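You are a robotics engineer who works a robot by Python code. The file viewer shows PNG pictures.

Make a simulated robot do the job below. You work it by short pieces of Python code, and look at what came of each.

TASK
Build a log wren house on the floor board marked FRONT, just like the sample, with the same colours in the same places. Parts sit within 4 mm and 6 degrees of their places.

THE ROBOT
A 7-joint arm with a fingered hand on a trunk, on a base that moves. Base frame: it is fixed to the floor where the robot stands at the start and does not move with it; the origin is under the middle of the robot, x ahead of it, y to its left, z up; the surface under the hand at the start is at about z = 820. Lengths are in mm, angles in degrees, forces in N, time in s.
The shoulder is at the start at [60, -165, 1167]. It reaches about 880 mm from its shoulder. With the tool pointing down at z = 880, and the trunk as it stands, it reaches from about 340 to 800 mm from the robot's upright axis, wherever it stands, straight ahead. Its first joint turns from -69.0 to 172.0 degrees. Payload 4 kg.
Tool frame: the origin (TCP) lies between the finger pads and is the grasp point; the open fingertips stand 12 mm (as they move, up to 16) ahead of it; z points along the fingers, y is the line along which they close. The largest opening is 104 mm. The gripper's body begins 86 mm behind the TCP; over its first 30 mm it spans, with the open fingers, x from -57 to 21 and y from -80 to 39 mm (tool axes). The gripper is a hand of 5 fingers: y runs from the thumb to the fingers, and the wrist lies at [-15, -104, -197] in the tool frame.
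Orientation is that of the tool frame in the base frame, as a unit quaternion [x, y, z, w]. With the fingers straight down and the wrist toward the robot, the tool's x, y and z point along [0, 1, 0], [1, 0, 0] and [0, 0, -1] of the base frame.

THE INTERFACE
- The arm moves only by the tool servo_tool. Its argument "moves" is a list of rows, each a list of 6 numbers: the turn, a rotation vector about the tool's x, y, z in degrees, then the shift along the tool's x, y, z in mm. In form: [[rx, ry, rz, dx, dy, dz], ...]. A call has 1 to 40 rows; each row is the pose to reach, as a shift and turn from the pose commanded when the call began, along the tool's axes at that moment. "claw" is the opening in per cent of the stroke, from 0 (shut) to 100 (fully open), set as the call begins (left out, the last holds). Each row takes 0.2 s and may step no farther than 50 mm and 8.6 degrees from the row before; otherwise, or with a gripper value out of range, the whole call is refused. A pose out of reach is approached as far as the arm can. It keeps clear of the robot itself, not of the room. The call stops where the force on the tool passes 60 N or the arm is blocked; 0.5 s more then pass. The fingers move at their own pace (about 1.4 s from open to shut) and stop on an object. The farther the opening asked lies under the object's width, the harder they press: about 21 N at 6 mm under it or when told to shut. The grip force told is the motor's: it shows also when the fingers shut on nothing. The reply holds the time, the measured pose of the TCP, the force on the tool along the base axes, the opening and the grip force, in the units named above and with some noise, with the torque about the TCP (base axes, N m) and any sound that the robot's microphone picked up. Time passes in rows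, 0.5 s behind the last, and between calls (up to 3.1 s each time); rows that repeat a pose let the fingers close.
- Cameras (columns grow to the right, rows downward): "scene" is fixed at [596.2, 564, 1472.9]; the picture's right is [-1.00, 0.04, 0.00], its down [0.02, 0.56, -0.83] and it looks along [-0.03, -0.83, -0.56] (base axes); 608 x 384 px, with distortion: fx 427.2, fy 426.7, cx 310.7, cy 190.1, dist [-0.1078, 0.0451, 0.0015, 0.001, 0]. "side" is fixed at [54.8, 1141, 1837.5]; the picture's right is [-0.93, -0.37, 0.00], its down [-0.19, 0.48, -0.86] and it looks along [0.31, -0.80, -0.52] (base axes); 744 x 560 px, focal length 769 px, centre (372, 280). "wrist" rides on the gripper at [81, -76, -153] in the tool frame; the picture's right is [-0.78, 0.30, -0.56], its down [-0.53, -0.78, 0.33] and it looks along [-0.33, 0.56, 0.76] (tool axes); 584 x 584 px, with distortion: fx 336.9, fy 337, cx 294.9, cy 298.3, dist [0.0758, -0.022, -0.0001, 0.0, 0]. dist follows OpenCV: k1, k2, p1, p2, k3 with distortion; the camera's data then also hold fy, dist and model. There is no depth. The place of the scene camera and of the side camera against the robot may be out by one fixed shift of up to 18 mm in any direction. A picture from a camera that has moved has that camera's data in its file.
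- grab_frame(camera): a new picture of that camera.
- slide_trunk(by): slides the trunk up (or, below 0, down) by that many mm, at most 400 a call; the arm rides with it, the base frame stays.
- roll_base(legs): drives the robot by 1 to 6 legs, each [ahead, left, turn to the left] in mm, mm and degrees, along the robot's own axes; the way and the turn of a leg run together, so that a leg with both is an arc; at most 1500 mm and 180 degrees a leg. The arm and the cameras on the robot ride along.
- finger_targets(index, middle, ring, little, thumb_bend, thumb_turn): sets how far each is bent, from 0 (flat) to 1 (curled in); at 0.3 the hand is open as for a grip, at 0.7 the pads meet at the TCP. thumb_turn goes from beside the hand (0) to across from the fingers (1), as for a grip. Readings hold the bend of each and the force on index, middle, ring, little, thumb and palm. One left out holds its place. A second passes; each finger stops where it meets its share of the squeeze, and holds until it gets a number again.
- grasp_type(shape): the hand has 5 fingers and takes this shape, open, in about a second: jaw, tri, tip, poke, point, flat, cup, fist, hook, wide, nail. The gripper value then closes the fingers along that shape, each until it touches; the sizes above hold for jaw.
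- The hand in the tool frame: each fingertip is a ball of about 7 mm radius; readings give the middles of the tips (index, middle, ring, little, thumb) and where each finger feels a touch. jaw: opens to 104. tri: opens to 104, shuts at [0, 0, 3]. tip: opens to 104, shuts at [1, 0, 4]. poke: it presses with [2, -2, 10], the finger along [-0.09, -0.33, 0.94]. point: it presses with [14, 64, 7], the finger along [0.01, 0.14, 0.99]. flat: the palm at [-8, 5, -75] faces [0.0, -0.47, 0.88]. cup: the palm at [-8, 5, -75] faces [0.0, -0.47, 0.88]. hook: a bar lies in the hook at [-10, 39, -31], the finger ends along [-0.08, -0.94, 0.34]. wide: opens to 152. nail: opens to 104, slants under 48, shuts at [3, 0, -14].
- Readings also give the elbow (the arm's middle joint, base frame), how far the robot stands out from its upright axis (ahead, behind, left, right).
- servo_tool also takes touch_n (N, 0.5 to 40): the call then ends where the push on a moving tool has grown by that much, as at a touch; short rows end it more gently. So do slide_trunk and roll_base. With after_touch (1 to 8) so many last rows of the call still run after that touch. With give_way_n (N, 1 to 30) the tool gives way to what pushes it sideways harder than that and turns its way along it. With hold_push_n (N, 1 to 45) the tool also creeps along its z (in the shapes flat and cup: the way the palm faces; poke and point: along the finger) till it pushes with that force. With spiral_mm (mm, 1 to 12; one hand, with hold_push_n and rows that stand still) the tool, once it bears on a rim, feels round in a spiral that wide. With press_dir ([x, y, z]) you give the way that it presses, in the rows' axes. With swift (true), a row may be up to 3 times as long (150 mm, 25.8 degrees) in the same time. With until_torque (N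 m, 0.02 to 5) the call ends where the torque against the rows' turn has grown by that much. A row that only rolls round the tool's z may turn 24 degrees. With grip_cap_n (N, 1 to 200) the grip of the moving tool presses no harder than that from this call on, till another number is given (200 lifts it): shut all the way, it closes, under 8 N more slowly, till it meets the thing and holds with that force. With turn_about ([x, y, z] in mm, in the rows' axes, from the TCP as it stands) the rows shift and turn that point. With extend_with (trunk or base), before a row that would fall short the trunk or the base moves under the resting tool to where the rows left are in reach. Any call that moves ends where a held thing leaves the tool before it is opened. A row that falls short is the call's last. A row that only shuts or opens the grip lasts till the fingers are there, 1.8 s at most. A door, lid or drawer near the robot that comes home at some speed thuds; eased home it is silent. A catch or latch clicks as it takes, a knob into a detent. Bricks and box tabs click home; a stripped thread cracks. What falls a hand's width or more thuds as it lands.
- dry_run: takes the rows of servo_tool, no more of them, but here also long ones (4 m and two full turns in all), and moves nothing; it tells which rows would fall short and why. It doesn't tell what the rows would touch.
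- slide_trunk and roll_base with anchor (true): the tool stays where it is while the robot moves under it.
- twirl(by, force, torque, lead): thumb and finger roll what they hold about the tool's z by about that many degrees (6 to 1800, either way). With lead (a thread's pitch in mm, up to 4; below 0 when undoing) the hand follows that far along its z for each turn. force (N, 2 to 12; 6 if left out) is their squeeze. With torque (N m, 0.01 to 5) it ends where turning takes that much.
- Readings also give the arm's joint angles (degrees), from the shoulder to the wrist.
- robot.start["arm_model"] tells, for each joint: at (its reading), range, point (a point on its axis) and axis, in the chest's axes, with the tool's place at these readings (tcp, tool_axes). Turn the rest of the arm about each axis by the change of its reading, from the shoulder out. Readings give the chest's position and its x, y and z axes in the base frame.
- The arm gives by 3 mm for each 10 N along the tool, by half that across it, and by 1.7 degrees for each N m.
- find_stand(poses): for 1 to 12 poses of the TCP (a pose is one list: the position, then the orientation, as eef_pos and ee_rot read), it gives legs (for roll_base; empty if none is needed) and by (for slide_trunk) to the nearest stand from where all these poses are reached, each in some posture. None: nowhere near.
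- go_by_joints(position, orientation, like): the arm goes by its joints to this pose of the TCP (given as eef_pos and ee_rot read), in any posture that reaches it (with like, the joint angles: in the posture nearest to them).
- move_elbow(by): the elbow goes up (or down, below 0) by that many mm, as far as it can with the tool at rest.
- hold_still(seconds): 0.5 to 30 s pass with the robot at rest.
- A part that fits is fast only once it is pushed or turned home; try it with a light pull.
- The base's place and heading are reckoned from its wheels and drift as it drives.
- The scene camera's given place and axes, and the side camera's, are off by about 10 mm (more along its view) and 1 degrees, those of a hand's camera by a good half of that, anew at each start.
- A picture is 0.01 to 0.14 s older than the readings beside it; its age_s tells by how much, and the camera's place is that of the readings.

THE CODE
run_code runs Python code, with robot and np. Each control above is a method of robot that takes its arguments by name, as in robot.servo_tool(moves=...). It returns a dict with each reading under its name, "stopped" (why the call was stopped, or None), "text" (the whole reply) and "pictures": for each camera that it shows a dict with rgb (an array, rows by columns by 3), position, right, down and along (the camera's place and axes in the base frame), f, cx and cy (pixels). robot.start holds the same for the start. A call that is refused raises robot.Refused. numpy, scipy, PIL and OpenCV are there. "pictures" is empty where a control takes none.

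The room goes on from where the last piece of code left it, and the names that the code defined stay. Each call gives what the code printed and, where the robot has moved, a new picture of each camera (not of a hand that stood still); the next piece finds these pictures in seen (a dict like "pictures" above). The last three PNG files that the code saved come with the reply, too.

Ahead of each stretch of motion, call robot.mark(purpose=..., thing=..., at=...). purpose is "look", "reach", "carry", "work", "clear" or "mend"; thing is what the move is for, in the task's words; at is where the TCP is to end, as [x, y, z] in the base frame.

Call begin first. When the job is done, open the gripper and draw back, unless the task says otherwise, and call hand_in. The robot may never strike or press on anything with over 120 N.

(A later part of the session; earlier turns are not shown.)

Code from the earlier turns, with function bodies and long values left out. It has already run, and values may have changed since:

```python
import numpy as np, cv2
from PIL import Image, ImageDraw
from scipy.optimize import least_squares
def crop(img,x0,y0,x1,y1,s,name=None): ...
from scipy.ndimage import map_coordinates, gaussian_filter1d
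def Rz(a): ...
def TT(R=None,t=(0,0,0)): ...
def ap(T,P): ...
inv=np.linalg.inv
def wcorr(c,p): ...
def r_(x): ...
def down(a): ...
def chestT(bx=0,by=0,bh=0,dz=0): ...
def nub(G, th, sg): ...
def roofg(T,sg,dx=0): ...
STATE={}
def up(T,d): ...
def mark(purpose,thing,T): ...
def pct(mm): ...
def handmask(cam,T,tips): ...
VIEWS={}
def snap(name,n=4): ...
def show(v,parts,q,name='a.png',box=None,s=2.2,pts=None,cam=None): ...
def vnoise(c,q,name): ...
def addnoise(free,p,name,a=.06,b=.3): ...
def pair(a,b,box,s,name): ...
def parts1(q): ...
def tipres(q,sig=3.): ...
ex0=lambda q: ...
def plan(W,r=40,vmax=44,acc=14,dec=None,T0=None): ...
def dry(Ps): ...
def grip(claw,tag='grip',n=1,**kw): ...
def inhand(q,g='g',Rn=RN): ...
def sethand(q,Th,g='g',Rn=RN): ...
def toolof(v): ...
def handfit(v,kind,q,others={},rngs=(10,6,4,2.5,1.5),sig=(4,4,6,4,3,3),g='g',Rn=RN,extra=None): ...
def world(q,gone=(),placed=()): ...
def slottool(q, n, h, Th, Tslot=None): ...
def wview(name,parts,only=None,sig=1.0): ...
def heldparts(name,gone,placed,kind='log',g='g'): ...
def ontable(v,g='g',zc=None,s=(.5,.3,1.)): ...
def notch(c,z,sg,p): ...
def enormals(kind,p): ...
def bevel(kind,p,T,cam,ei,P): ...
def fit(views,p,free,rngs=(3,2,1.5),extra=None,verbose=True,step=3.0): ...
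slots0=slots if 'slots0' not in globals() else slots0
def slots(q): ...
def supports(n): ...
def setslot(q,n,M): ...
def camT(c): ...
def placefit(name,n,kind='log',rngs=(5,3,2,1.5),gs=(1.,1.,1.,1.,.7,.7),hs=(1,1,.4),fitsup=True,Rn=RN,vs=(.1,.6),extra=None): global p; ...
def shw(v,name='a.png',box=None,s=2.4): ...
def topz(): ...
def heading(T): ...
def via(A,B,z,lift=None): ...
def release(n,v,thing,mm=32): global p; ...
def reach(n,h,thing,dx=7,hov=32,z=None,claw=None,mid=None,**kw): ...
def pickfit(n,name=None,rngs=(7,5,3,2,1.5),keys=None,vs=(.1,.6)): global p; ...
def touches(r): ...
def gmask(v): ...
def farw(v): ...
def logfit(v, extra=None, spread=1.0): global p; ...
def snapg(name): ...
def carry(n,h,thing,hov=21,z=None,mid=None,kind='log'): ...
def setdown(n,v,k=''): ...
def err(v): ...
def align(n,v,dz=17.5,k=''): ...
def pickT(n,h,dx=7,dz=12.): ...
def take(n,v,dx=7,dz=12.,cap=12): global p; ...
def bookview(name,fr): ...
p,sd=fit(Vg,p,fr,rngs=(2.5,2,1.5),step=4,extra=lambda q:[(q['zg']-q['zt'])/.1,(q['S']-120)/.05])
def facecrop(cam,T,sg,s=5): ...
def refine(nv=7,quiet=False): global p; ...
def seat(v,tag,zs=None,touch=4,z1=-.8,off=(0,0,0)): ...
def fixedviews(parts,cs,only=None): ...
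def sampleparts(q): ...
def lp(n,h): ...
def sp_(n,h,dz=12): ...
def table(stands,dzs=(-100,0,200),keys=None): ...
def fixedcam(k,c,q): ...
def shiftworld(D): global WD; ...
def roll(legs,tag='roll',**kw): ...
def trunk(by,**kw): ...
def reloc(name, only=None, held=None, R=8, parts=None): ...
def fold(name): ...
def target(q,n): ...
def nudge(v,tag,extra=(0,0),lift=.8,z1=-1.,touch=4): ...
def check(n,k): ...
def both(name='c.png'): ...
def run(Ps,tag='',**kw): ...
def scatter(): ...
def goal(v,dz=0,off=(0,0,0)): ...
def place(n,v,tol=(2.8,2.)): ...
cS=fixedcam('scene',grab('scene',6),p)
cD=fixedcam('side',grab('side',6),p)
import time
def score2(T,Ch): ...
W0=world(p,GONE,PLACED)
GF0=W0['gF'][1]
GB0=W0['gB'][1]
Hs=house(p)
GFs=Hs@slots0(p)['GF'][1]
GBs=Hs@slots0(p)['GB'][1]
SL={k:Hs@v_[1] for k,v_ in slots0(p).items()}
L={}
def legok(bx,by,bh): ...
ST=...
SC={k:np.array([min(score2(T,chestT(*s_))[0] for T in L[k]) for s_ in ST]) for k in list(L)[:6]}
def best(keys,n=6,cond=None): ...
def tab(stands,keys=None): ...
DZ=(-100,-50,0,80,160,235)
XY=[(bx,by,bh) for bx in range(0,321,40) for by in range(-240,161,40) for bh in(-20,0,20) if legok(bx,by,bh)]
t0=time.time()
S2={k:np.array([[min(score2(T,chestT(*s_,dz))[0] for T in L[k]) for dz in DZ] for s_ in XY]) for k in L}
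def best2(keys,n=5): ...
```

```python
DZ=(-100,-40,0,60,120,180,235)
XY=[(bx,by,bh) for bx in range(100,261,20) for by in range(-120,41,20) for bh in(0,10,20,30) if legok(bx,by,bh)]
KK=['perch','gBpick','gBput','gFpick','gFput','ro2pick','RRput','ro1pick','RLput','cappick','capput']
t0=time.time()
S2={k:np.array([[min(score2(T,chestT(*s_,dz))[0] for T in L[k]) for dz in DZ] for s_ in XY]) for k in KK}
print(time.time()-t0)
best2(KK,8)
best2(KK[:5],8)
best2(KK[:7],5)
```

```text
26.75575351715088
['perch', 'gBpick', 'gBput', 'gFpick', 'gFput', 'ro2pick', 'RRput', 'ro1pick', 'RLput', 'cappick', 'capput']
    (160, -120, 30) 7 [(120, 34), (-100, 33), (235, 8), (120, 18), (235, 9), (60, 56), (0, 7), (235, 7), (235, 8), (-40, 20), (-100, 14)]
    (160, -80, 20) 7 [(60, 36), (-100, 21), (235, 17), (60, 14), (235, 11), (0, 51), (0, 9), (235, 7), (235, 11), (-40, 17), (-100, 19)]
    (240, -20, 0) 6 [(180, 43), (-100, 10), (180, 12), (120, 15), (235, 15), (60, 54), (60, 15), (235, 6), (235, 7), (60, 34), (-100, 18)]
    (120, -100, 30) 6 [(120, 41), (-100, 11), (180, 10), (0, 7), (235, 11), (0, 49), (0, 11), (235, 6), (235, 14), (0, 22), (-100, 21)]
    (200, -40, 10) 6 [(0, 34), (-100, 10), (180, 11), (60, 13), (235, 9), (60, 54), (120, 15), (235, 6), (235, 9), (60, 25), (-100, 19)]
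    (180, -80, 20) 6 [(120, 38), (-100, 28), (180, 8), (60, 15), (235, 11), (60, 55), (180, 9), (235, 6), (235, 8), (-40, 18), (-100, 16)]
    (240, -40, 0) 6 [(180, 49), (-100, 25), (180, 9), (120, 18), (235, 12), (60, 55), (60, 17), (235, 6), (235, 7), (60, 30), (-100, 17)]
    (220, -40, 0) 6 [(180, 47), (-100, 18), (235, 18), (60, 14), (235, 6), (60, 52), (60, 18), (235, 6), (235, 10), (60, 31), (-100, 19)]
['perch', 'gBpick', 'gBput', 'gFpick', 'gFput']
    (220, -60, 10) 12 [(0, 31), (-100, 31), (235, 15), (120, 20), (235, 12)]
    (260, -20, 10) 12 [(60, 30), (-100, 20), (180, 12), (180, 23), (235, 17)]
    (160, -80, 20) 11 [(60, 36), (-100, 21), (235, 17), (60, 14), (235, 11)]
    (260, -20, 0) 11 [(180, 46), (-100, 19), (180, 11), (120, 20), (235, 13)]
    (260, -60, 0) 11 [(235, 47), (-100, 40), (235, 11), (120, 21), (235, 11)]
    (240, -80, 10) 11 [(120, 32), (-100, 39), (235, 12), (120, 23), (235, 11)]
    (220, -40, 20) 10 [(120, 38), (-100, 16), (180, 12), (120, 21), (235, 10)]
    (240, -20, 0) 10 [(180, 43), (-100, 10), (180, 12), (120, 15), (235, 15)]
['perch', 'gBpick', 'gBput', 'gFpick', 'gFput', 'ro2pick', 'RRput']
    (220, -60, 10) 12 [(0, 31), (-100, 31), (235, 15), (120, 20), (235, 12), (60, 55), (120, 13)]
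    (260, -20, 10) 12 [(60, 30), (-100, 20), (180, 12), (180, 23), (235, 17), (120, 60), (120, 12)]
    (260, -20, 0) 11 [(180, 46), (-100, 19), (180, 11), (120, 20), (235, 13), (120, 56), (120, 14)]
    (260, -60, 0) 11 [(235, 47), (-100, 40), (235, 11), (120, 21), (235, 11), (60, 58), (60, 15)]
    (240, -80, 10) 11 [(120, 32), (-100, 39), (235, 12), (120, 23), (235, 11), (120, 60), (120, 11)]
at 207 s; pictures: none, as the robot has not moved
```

```python
def circ(c,R,r,n=48):
    a=np.linspace(0,2*np.pi,n,endpoint=False); return np.asarray(c)+r*(np.cos(a)[:,None]*R[:,0]+np.sin(a)[:,None]*R[:,1])
def drawpts(cam,Ps,box,s,name=None,cols=((255,255,0),(0,255,255),(255,0,255),(0,255,0))):
    im=crop(cam.img,*box,s); d=ImageDraw.Draw(im)
    for i,P in enumerate(Ps):
        for u in cam.proj(P):
            x,y=(u[0]+.5-box[0])*s,(u[1]+.5-box[1])*s; d.rectangle([x-.5,y-.5,x+.5,y+.5],fill=cols[i%len(cols)])
    if name: im.save(name)
    return im
def hcat(ims,name=None):
    W_=sum(i.width for i in ims)+6*len(ims); H_=max(i.height for i in ims); o=Image.new('RGB',(W_,H_)); x=0
    for i in ims: o.paste(i,(x,0)); x+=i.width+6
    if name: o.save(name)
    return o
def around(cam,P,h):
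    u=cam.proj(P).round().astype(int); return (int(u[0]-h),int(u[1]-h),int(u[0]+h),int(u[1]+h))
bc=np.array([p['blkx'],p['blky'],p['zt']]); I3=np.eye(3)
c1=VIEWS['hBmid']['cam']; g1=VIEWS['gBmid']['cam']
ims=[drawpts(c,[circ(bc+[0,0,55],I3,4.5),circ(bc+[0,0,20],I3,4.5)],around(c,bc+[0,0,45],40),8) for c in(c1,g1)]
hcat(ims,'a.png')
ims=[drawpts(c,[circ(bc+[0,0,55],I3,4.5,16),circ(bc+[0,0,20],I3,4.5,16)],around(c,bc+[0,0,30],20),16) for c in(cS,cD)]
hcat(ims,'b.png')
vis=[]
for k,vv in VIEWS.items():
    c=vv.get('cam')
    if c is None: continue
    P=bc+[0,0,45]; q=(P-c.t)@c.R
    if q[2]>20:
        u=c.proj(P)
        if 10<u[0]<574 and 10<u[1]<574 and not vv['mask'][int(u[1]),int(u[0])] and np.hypot(*q[:2])<1.2*q[2]: vis.append((k,int(np.linalg.norm(q))))
print(vis)
```

```text
[('hR2', 409), ('gR2', 397), ('hW1', 510), ('gW1', 500), ('hW2', 345), ('gW2', 329), ('hW3', 218), ('gW3', 195), ('hB3', 318), ('gB3', 299), ('hBmid', 162), ('gBmid', 129)]
at 207 s; pictures: a.png, b.png
```

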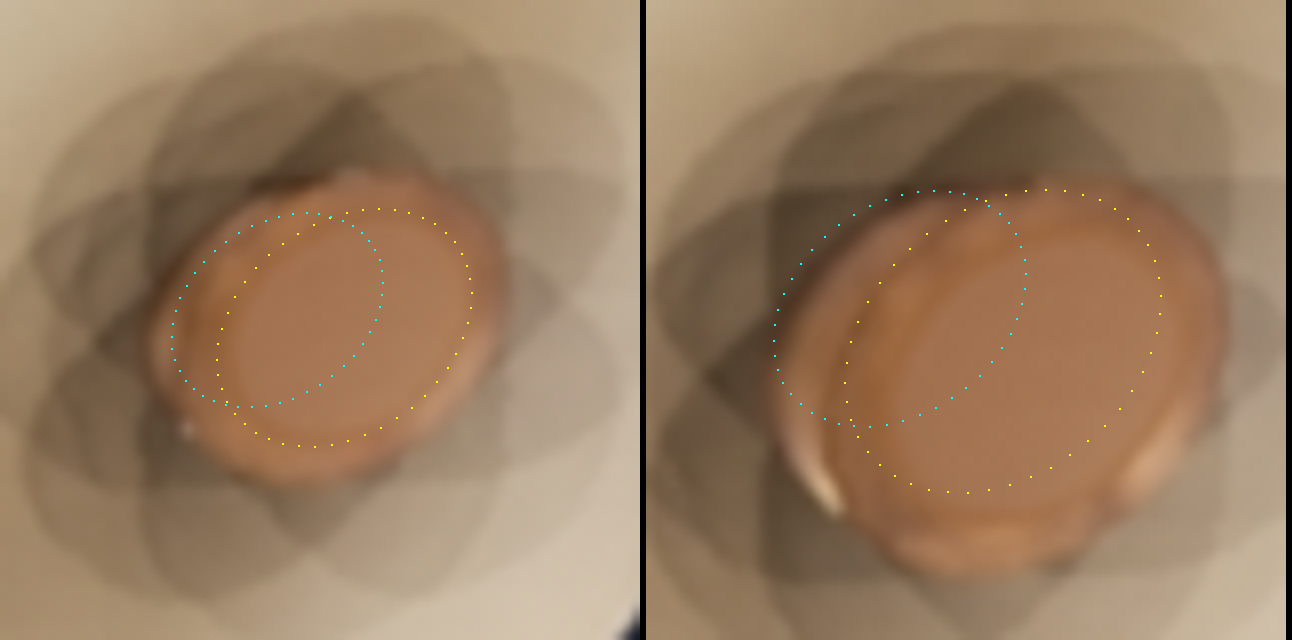

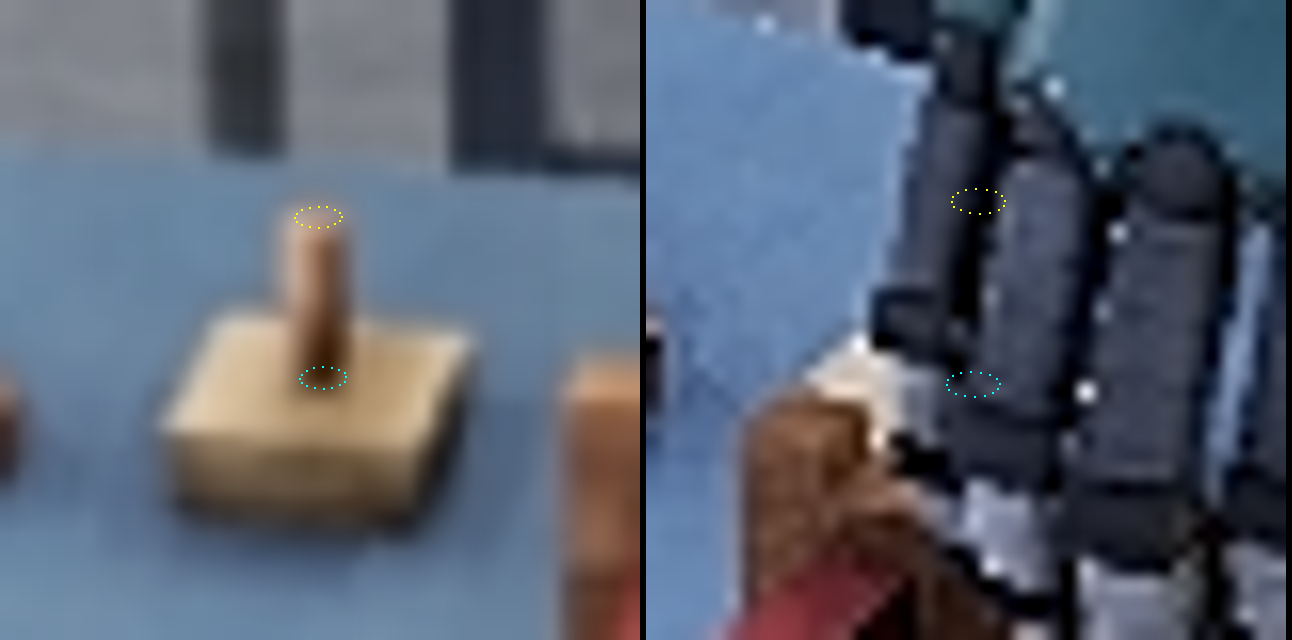

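```python
ims=[]
for k in('hW3','gW3','gW2','gB3'):
    c=VIEWS[k]['cam']; d=np.linalg.norm(bc+[0,0,40]-c.t); h=int(11000/d)
    ims.append(drawpts(c,[circ(bc+[0,0,55],I3,6,24),circ(bc+[0,0,20],I3,6,24)],around(c,bc+[0,0,35],h),235/h))
hcat(ims,'a.png')
ims=[]
for k in('hW3','gW3'):
    c=VIEWS[k]['cam']; ims.append(drawpts(c,[],around(c,bc+[0,0,35],45),10))
hcat(ims,'b.png')
Ph=ap(GF0,(0,7.9,p['ph'])); vis=[]
for k,vv in VIEWS.items():
    c=vv.get('cam')
    if c is None: continue
    q=(Ph-c.t)@c.R
    if q[2]>20:
        u=c.proj(Ph)
        if 10<u[0]<574 and 10<u[1]<574 and not vv['mask'][int(u[1]),int(u[0])] and np.hypot(*q[:2])<1.2*q[2]: vis.append((int(np.linalg.norm(q)),k))
vis.sort(); print(vis)
hcat([drawpts(VIEWS[k]['cam'],[],around(VIEWS[k]['cam'],Ph,26),9) for d,k in vis[:4]],'c.png')
```

```text
[(251, 'gWfar'), (276, 'hWfar'), (311, 'gBmid'), (329, 'hBmid'), (333, 'sK0'), (345, 'hK0'), (373, 'sK2'), (388, 'hK2'), (402, 'hRt1'), (412, 'sRt2'), (426, 'hRt2'), (431, 'sRt3'), (437, 'sF0'), (443, 'hRt3'), (444, 'hF0'), (447, 'sF1'), (455, 'aF1'), (458, 'hF1'), (483, 'gW1'), (496, 'hW1')]
at 207 s; pictures: a.png, b.png, c.png
```

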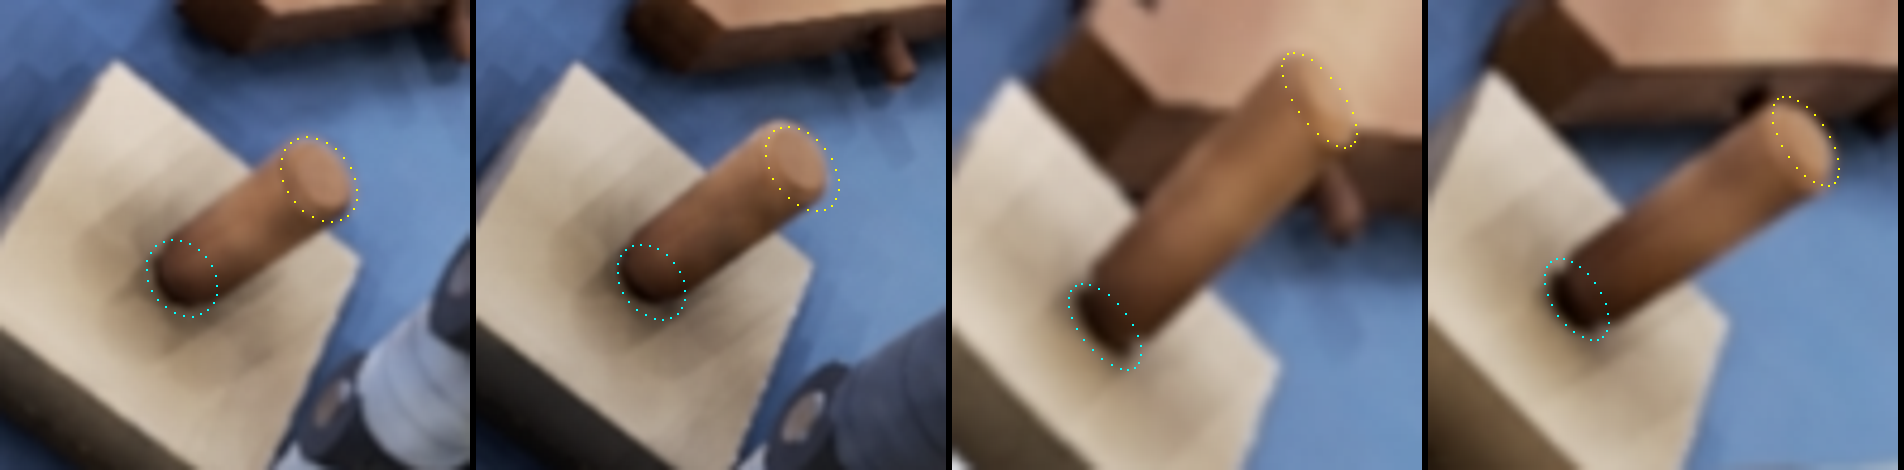

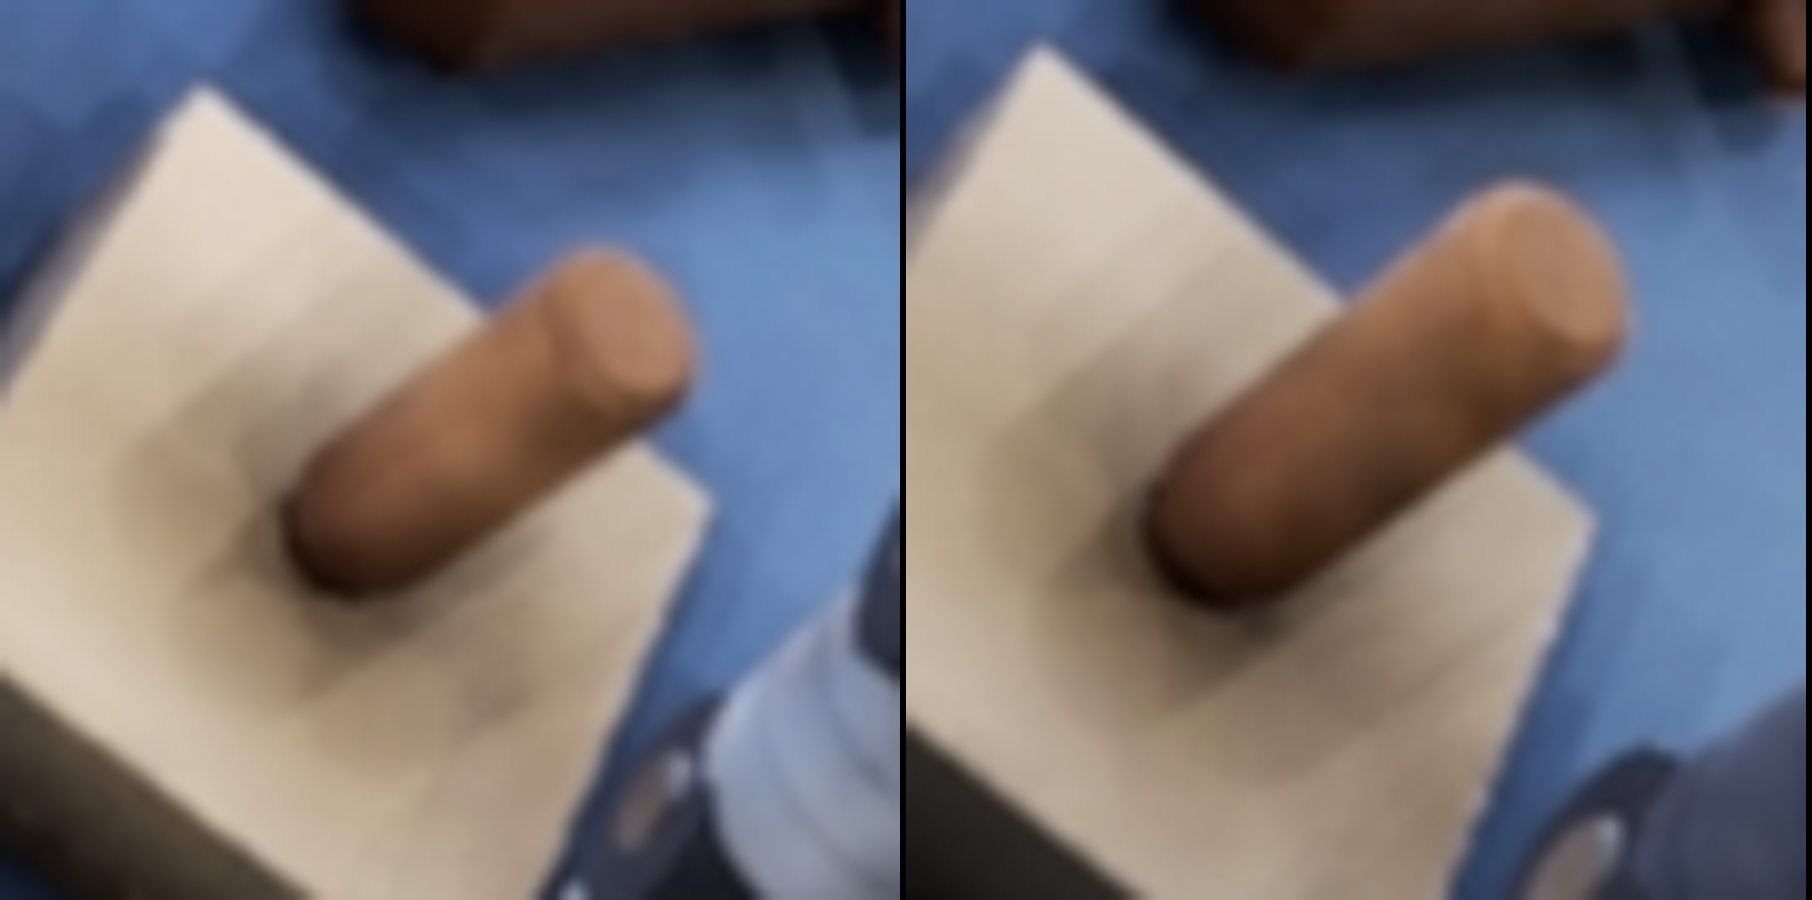

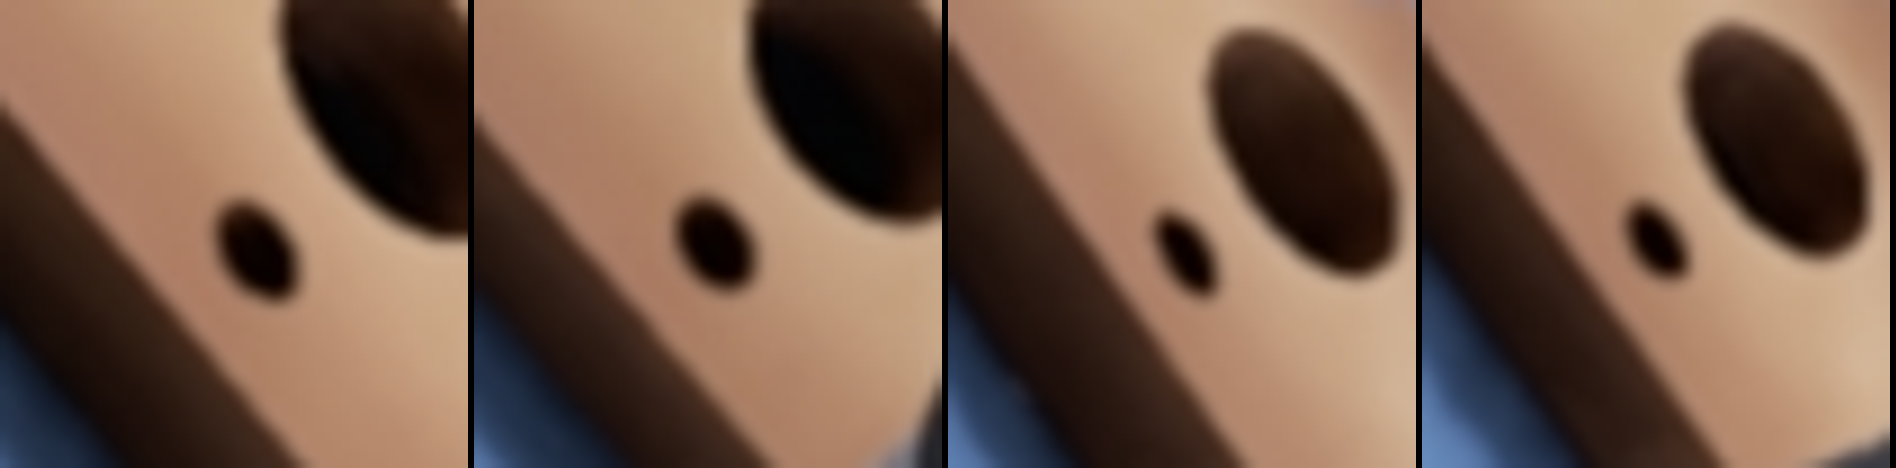

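```python
def cylsil(cam,P0,ax,r,hs):
    ax=ax/np.linalg.norm(ax); C=P0+np.asarray(hs)[:,None]*ax; d=cam.t-P0; d=d-(d@ax)*ax; D=np.linalg.norm(d); u=d/D; w=np.cross(ax,u)
    if D<1.5*r: return np.zeros((0,3)),np.zeros((0,3))
    k=r/D; P=np.r_[C+r*(u*k+w*np.sqrt(1-k*k)),C+r*(u*k-w*np.sqrt(1-k*k))]; return P,np.tile(ax,(len(P),1))
def arc(cam,C,ax,r,a0=-180,a1=180,n=16):
    # angle 0 faces the camera
    ax=ax/np.linalg.norm(ax); d=cam.t-C; d=d-(d@ax)*ax; u=d/np.linalg.norm(d); w=np.cross(ax,u); a=np.radians(a0+(np.arange(n)+.5)/n*(a1-a0))[:,None]
    return C+r*(np.cos(a)*u+np.sin(a)*w),-np.sin(a)*u+np.cos(a)*w
def cat(*a): return np.concatenate([x[0] for x in a]),np.concatenate([x[1] for x in a])
def edgefind(cam,P,Tg,rng,mask=None,thr=4):
    uv=cam.proj(P); tg=cam.proj(P+.1*Tg)-cam.proj(P-.1*Tg); tg/=np.linalg.norm(tg,axis=1)[:,None]; n=np.c_[-tg[:,1],tg[:,0]]
    o=np.arange(-rng-1.5,rng+1.51,.25); Q=uv[:,None,None]+o[None,:,None,None]*n[:,None,None]+np.array([-.7,0,.7])[None,None,:,None]*tg[:,None,None]
    img=np.asarray(cam.img,np.float32); pf=np.stack([map_coordinates(img[...,c],[Q[...,1].ravel(),Q[...,0].ravel()],order=3,mode='nearest').reshape(Q.shape[:3]) for c in range(3)],-1).mean(2)
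    g=np.linalg.norm(gaussian_filter1d(pf,2.4,axis=1,order=1),axis=2)*4; pk=np.zeros_like(g,bool); pk[:,1:-1]=(g[:,1:-1]>g[:,:-2])&(g[:,1:-1]>=g[:,2:])
    sc=np.where(pk&(abs(o)[None]<=rng),g*np.exp(-.5*(o/(rng*.8))**2),0); k=sc.argmax(1); r=np.arange(len(P)); ok=(sc[r,k]>0)&(g[r,k]>thr); k=np.clip(k,1,len(o)-2)
    a,b,c=g[r,k-1],g[r,k],g[r,k+1]; off=o[k]+.25*np.clip(.5*(a-c)/np.minimum(a-2*b+c,-1e-9),-1,1)
    H_,W_=img.shape[:2]; ok&=(uv[:,0]>3)&(uv[:,1]>3)&(uv[:,0]<W_-4)&(uv[:,1]<H_-4)
    if mask is not None: ok&=~mask[np.clip(uv[:,1].round().astype(int),0,H_-1),np.clip(uv[:,0].round().astype(int),0,W_-1)]
    return uv+off[:,None]*n,n,np.where(ok,np.clip(b/25,.25,1),0)
def cfit(obs,x0,sg,rngs=(4,3,2,1.5),extra=None,mu=None):
    # obs: list of (cam,mask,model(cam,x),weight)
    x=np.array(x0,float); mu=x.copy() if mu is None else np.array(mu,float); sg=np.array(sg,float)
    for rng in rngs:
        M=[edgefind(c,*f(c,x),rng,m) for c,m,f,w in obs]
        def res(y):
            r=[((c.proj(f(c,y)[0])-t)*n).sum(1)*ww*w for (c,m,f,w),(t,n,ww) in zip(obs,M)]
            r=np.concatenate(r); s=max(.35,rng*.25); r=np.sign(r)*s*np.sqrt(2*(np.sqrt(1+(r/s)**2)-1))
            return np.r_[r,(y-mu)/sg,extra(y) if extra else []]
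        S=least_squares(res,x); x=S.x
    rr=np.concatenate([(((c.proj(f(c,x)[0])-t)*n).sum(1))[ww>0] for (c,m,f,w),(t,n,ww) in zip(obs,M)])
    return x,np.sqrt(np.diag(inv(S.jac.T@S.jac))),(len(rr),round(float(np.median(abs(rr))),2))
Z=np.array([0,0,1.])
def pm(c,x):
    P0=np.array([x[0],x[1],p['zt']]); return cat(cylsil(c,P0,Z,x[2],np.linspace(27,51,10)),arc(c,P0+Z*x[3],Z,x[2]-.6,100,260,8),arc(c,P0+Z*x[4],Z,x[2],-70,70,8))
ks=['hW3','gW3','hW2','gW2','hB3','gB3']
x,sd,q=cfit([(VIEWS[k]['cam'],VIEWS[k]['mask'],pm,1) for k in ks],[bc[0],bc[1],5.7,54.5,23],[2,2,1,3,3]); print(x,sd,q)
def pm2(c,x):
    P0=np.array([x[0],x[1],p['zt']]); return arc(c,P0+Z*(x[3]-1),Z,x[2],60,300,20)
for k in('hBmid','gBmid'): print(k,cfit([(VIEWS[k]['cam'],None,pm2,1)],x,[2,2,1,.01,.01]))
hcat([drawpts(VIEWS[k]['cam'],[pm(VIEWS[k]['cam'],x)[0]],around(VIEWS[k]['cam'],bc+[0,0,35],36),6.5) for k in ks[:4]],'a.png')
```

```text
[ 600.79 -626.07    5.93   55.09   20.87] [0.4  0.24 0.09 0.35 0.39] (197, 0.26)
hBmid (array([ 600.54, -625.98,    5.92,   55.09,   20.87]), array([0.26, 0.17, 0.15, 0.01, 0.01]), (19, 0.24))
gBmid (array([ 601.55, -626.62,    5.98,   55.09,   20.87]), array([0.35, 0.22, 0.2 , 0.01, 0.01]), (14, 0.52))
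at 207 s; pictures: a.png
```

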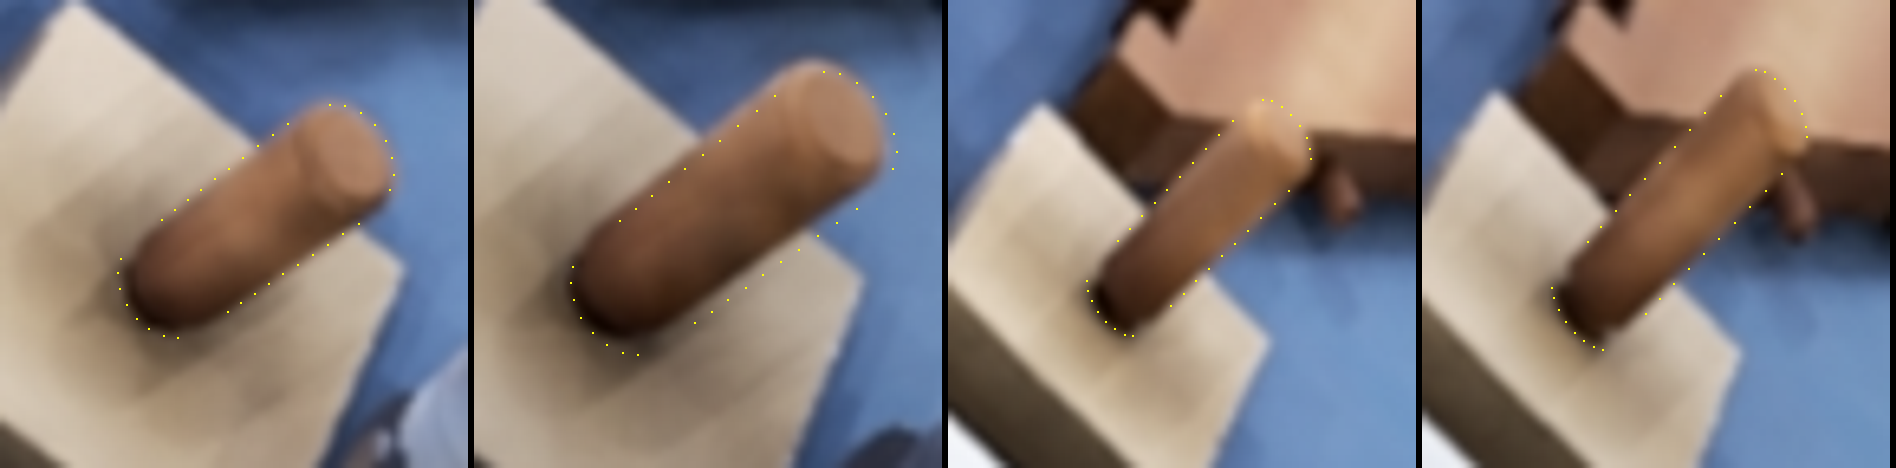

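```python
PX=np.array([600.7,-626.1])
def perchT(h,z=47.): return TT(down(h),(PX[0],PX[1],p['zt']+z))@TT(None,(2.3,-1.,0))
Tg=perchT(45); Th=up(Tg,26)
Ps=plan(via(STATE['cmd'],Th,1000),r=[30,35],dec=9); d=dry(Ps); print(len(Ps),d[:60],[P[:3,3].round().tolist() for P in Ps])
if d.startswith('every row'):
    mark('reach','perch',Tg); run(Ps,'hover perch',claw=pct(28))
    v=pickfit('blk','hperch'); shw(v,'a.png',None,2)
```

```text
13 every row is in reach
fingertips at the last pose, as now be [[470.0, -377.0, 964.0], [472.0, -380.0, 986.0], [486.0, -408.0, 1000.0], [506.0, -447.0, 1000.0], [527.0, -486.0, 1000.0], [547.0, -525.0, 1000.0], [567.0, -564.0, 1000.0], [587.0, -603.0, 999.0], [598.0, -625.0, 970.0], [598.0, -625.0, 938.0], [598.0, -625.0, 914.0], [598.0, -625.0, 900.0], [598.0, -625.0, 894.0]]
[hover perch] t=210.1 pos=[599.8, -625.7, 893.3] F=[-0.3, 0.1, 0.6] gap=30.0 grip=0.0 ff=[0.1, 0.0, 0.0, 0.0, 0.0, 0.1] q=[77, 86, -90, 71, 129, -62, -73] stop=None
     ["joints allow a turn about the tool's z of: [230.0, -100.0]"]
     meas-cmd [ 1.43 -0.52 -1.11] [ 0.06 -0.15 -0.03]
 fit hperch: med 0.19; blk moved by [ 0.43 -0.31  0.06] inliers 126 / 131 house [ 490.15 -320.08  -11.2 ] view [ 0.02 -0.01  0.05 -0.56  0.14  0.33]
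at 210 s; pictures: scene, wrist, side, a.png
```

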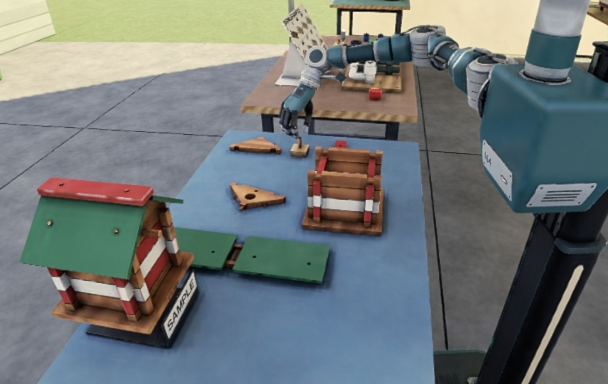

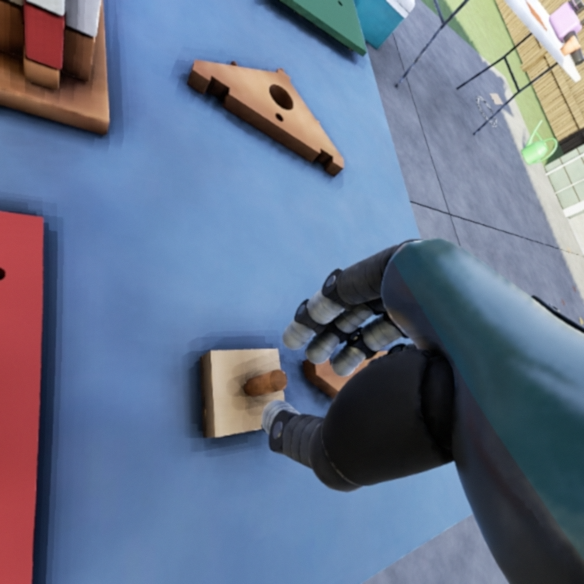

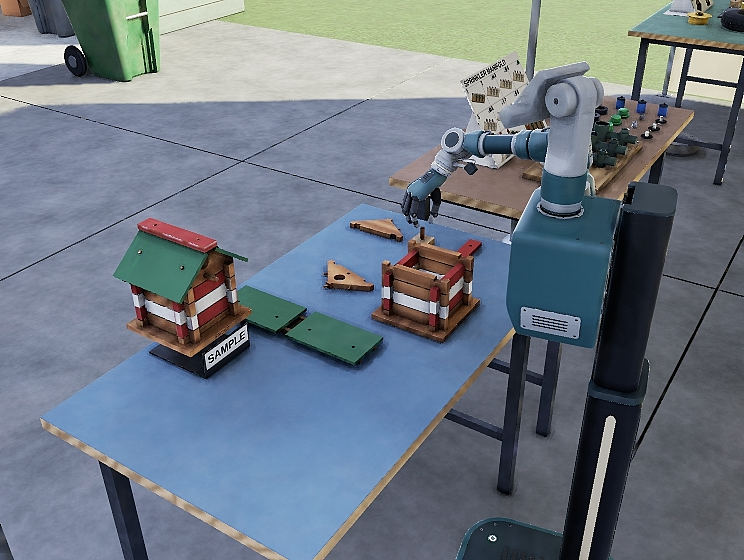

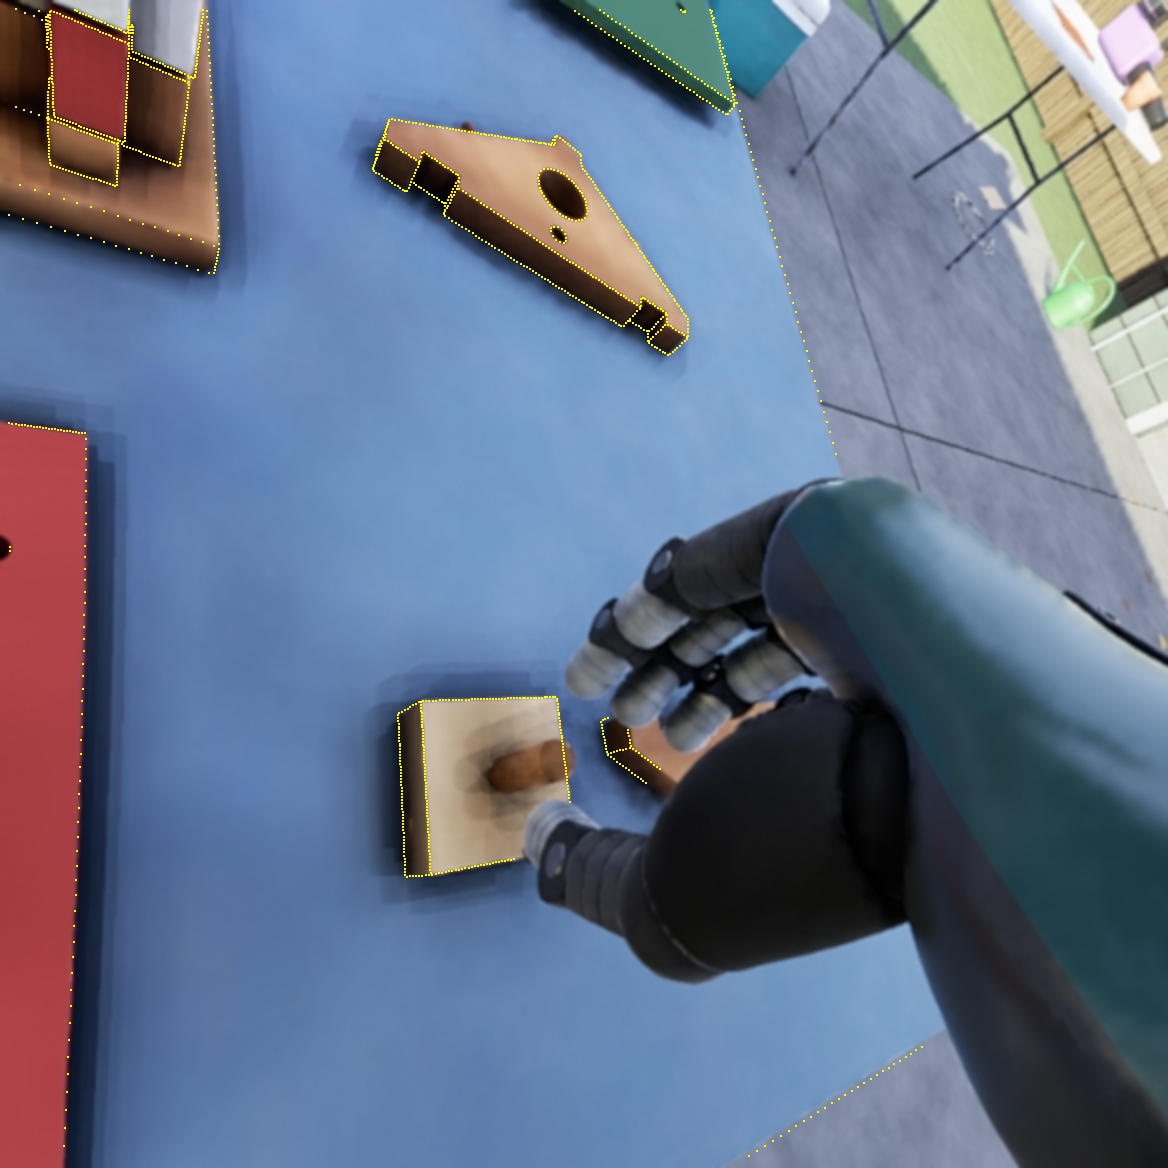

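```python
def pm3(c,x):
    P0=np.array([x[0],x[1],p['zt']]); return cat(cylsil(c,P0,Z,5.95,np.linspace(27,51,8)),arc(c,P0+Z*55,Z,5.4,100,260,8))
x,sd,q=cfit([(v['cam'],v['mask'],pm3,1)],[p['blkx'],p['blky']],[.7,.7]); print(x,sd,q,p['blkx'],p['blky']); PX=x
def cmdfor(Tg,tool,k=.6):
    # commanded pose that puts the tool (as seen) at Tg; only part of the present servo offset lasts
    G=STATE['cmd']@inv(tool)@Tg; G[:3,3]+=(1-k)*(STATE['T'][:3,3]-STATE['cmd'][:3,3]); return G
G=cmdfor(perchT(45),v['tool'])
run(plan([up(G,14),G],r=8,acc=9),'down perch')
w=snap('dperch'); c=wcorr(w['c'],p); x,sd,q=cfit([(c,w['mask'],pm3,1)],PX,[1,1]); print(x,sd,q,'in tool',ap(inv(toolof(w)),(x[0],x[1],p['zt']+43)),STATE['r']['fingertips'])
drawpts(c,[pm3(c,x)[0]],(190,290,370,470),6,'a.png')
```

```text
[ 600.9  -626.49] [0.34 0.16] (24, 0.17) 600.8962107594932 -626.5053048277824
[down perch] t=211.4 pos=[599.1, -624.4, 868.6] F=[-0.3, -0.1, 0.0] gap=30.0 grip=0.1 ff=[0.1, 0.0, 0.0, 0.0, 0.0, 0.1] q=[74, 85, -91, 70, 132, -59, -76] stop=None
     ["joints allow a turn about the tool's z of: [220.0, -100.0]"]
     meas-cmd [0.18 0.04 0.35] [ 0.02 -0.27  0.01]
[ 601.05 -627.46] [0.34 0.18] (24, 0.4) in tool [-2.32  0.26  3.64] [[6.7, 21.2, 4.3], [-11.0, 22.6, 2.9], [-28.0, 20.6, -0.2], [-42.8, 23.6, -12.1], [-0.2, -22.2, 2.2]]
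at 211 s; pictures: scene, wrist, side, a.png
```

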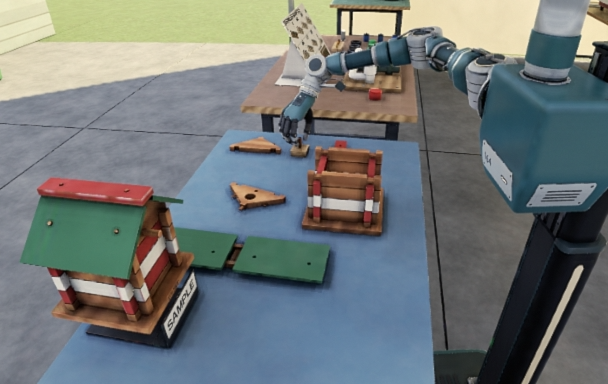

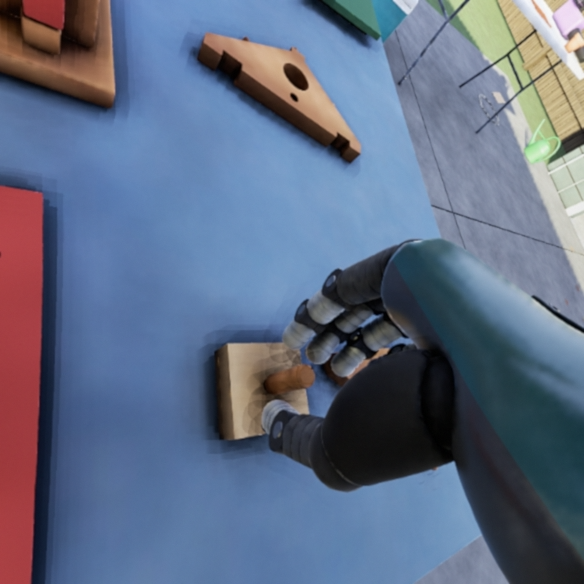

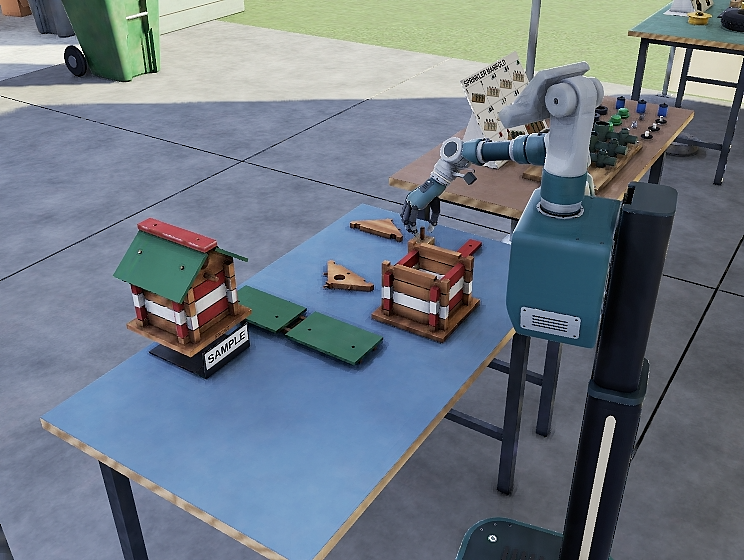

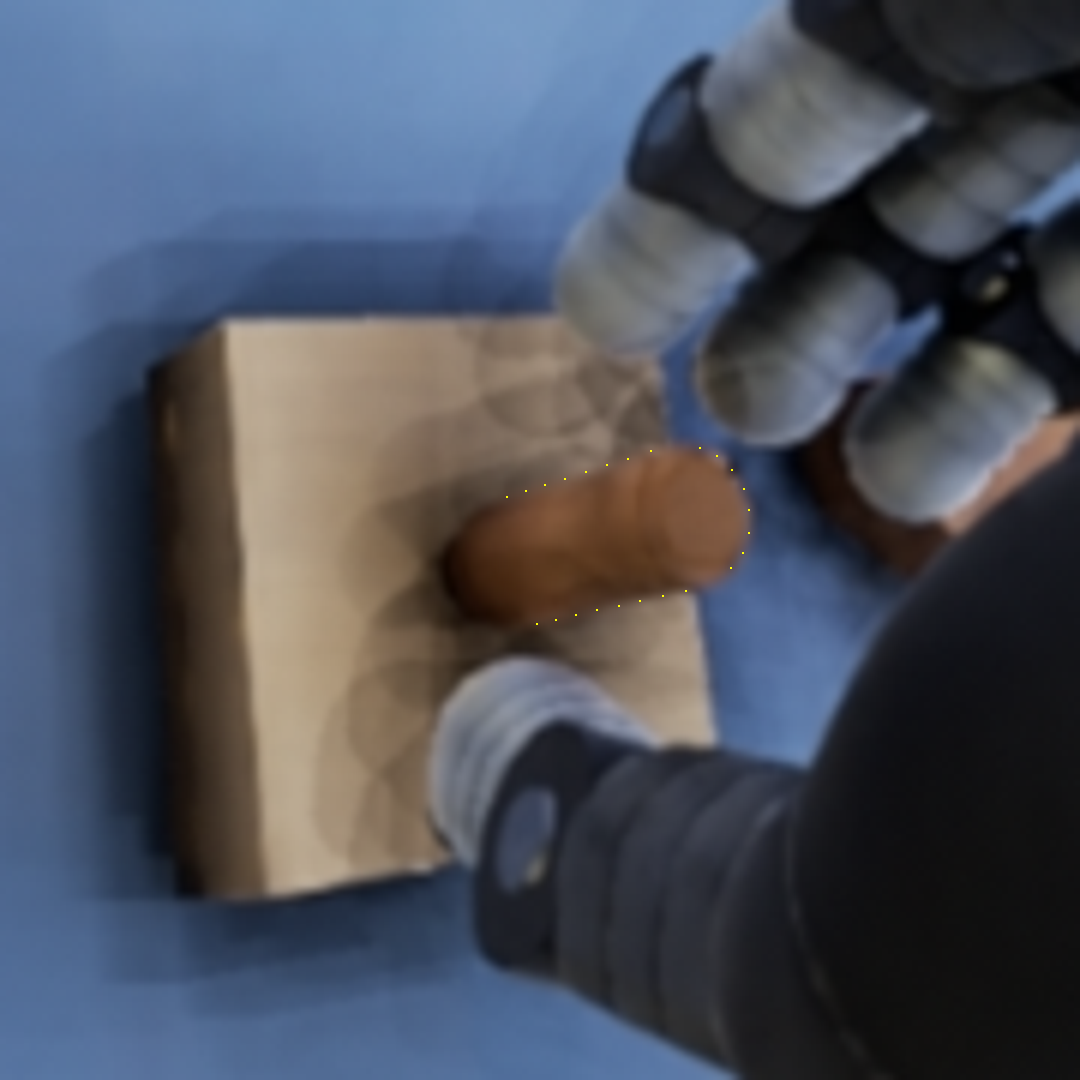

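```python
r=grip(0,n=2,grip_cap_n=14)
w=snap('gperch'); c=wcorr(w['c'],p); print(r['fingertips'])
drawpts(c,[pm3(c,x)[0]],(190,290,370,470),6,'a.png')
```

```text
[grip] t=213.2 pos=[599.2, -624.5, 868.6] F=[0.2, 0.6, 0.6] gap=5.3 grip=11.0 ff=[3.8, 5.6, 0.0, 0.0, 5.7, 0.0] q=[74, 85, -91, 70, 132, -59, -76] stop=None
     ['mean force: [0.24, 0.03, -0.12]', 'touch: [[1.0, 2.0, 1.9], [-9.3, 6.9, 4.2], -, -, [-1.0, -1.4, 2.2]]', "joints allow a turn about the tool's z of: [220.0, -100.0]"]
     meas-cmd [ 0.28 -0.06  0.35] [ 0.06 -0.16  0.01]
[[4.8, 1.6, 2.0], [-11.7, 11.3, 4.1], [-27.6, 4.5, -0.4], [-41.7, 3.9, -12.3], [0.8, -7.4, 1.4]]
at 213 s; pictures: scene, wrist, side, a.png
```

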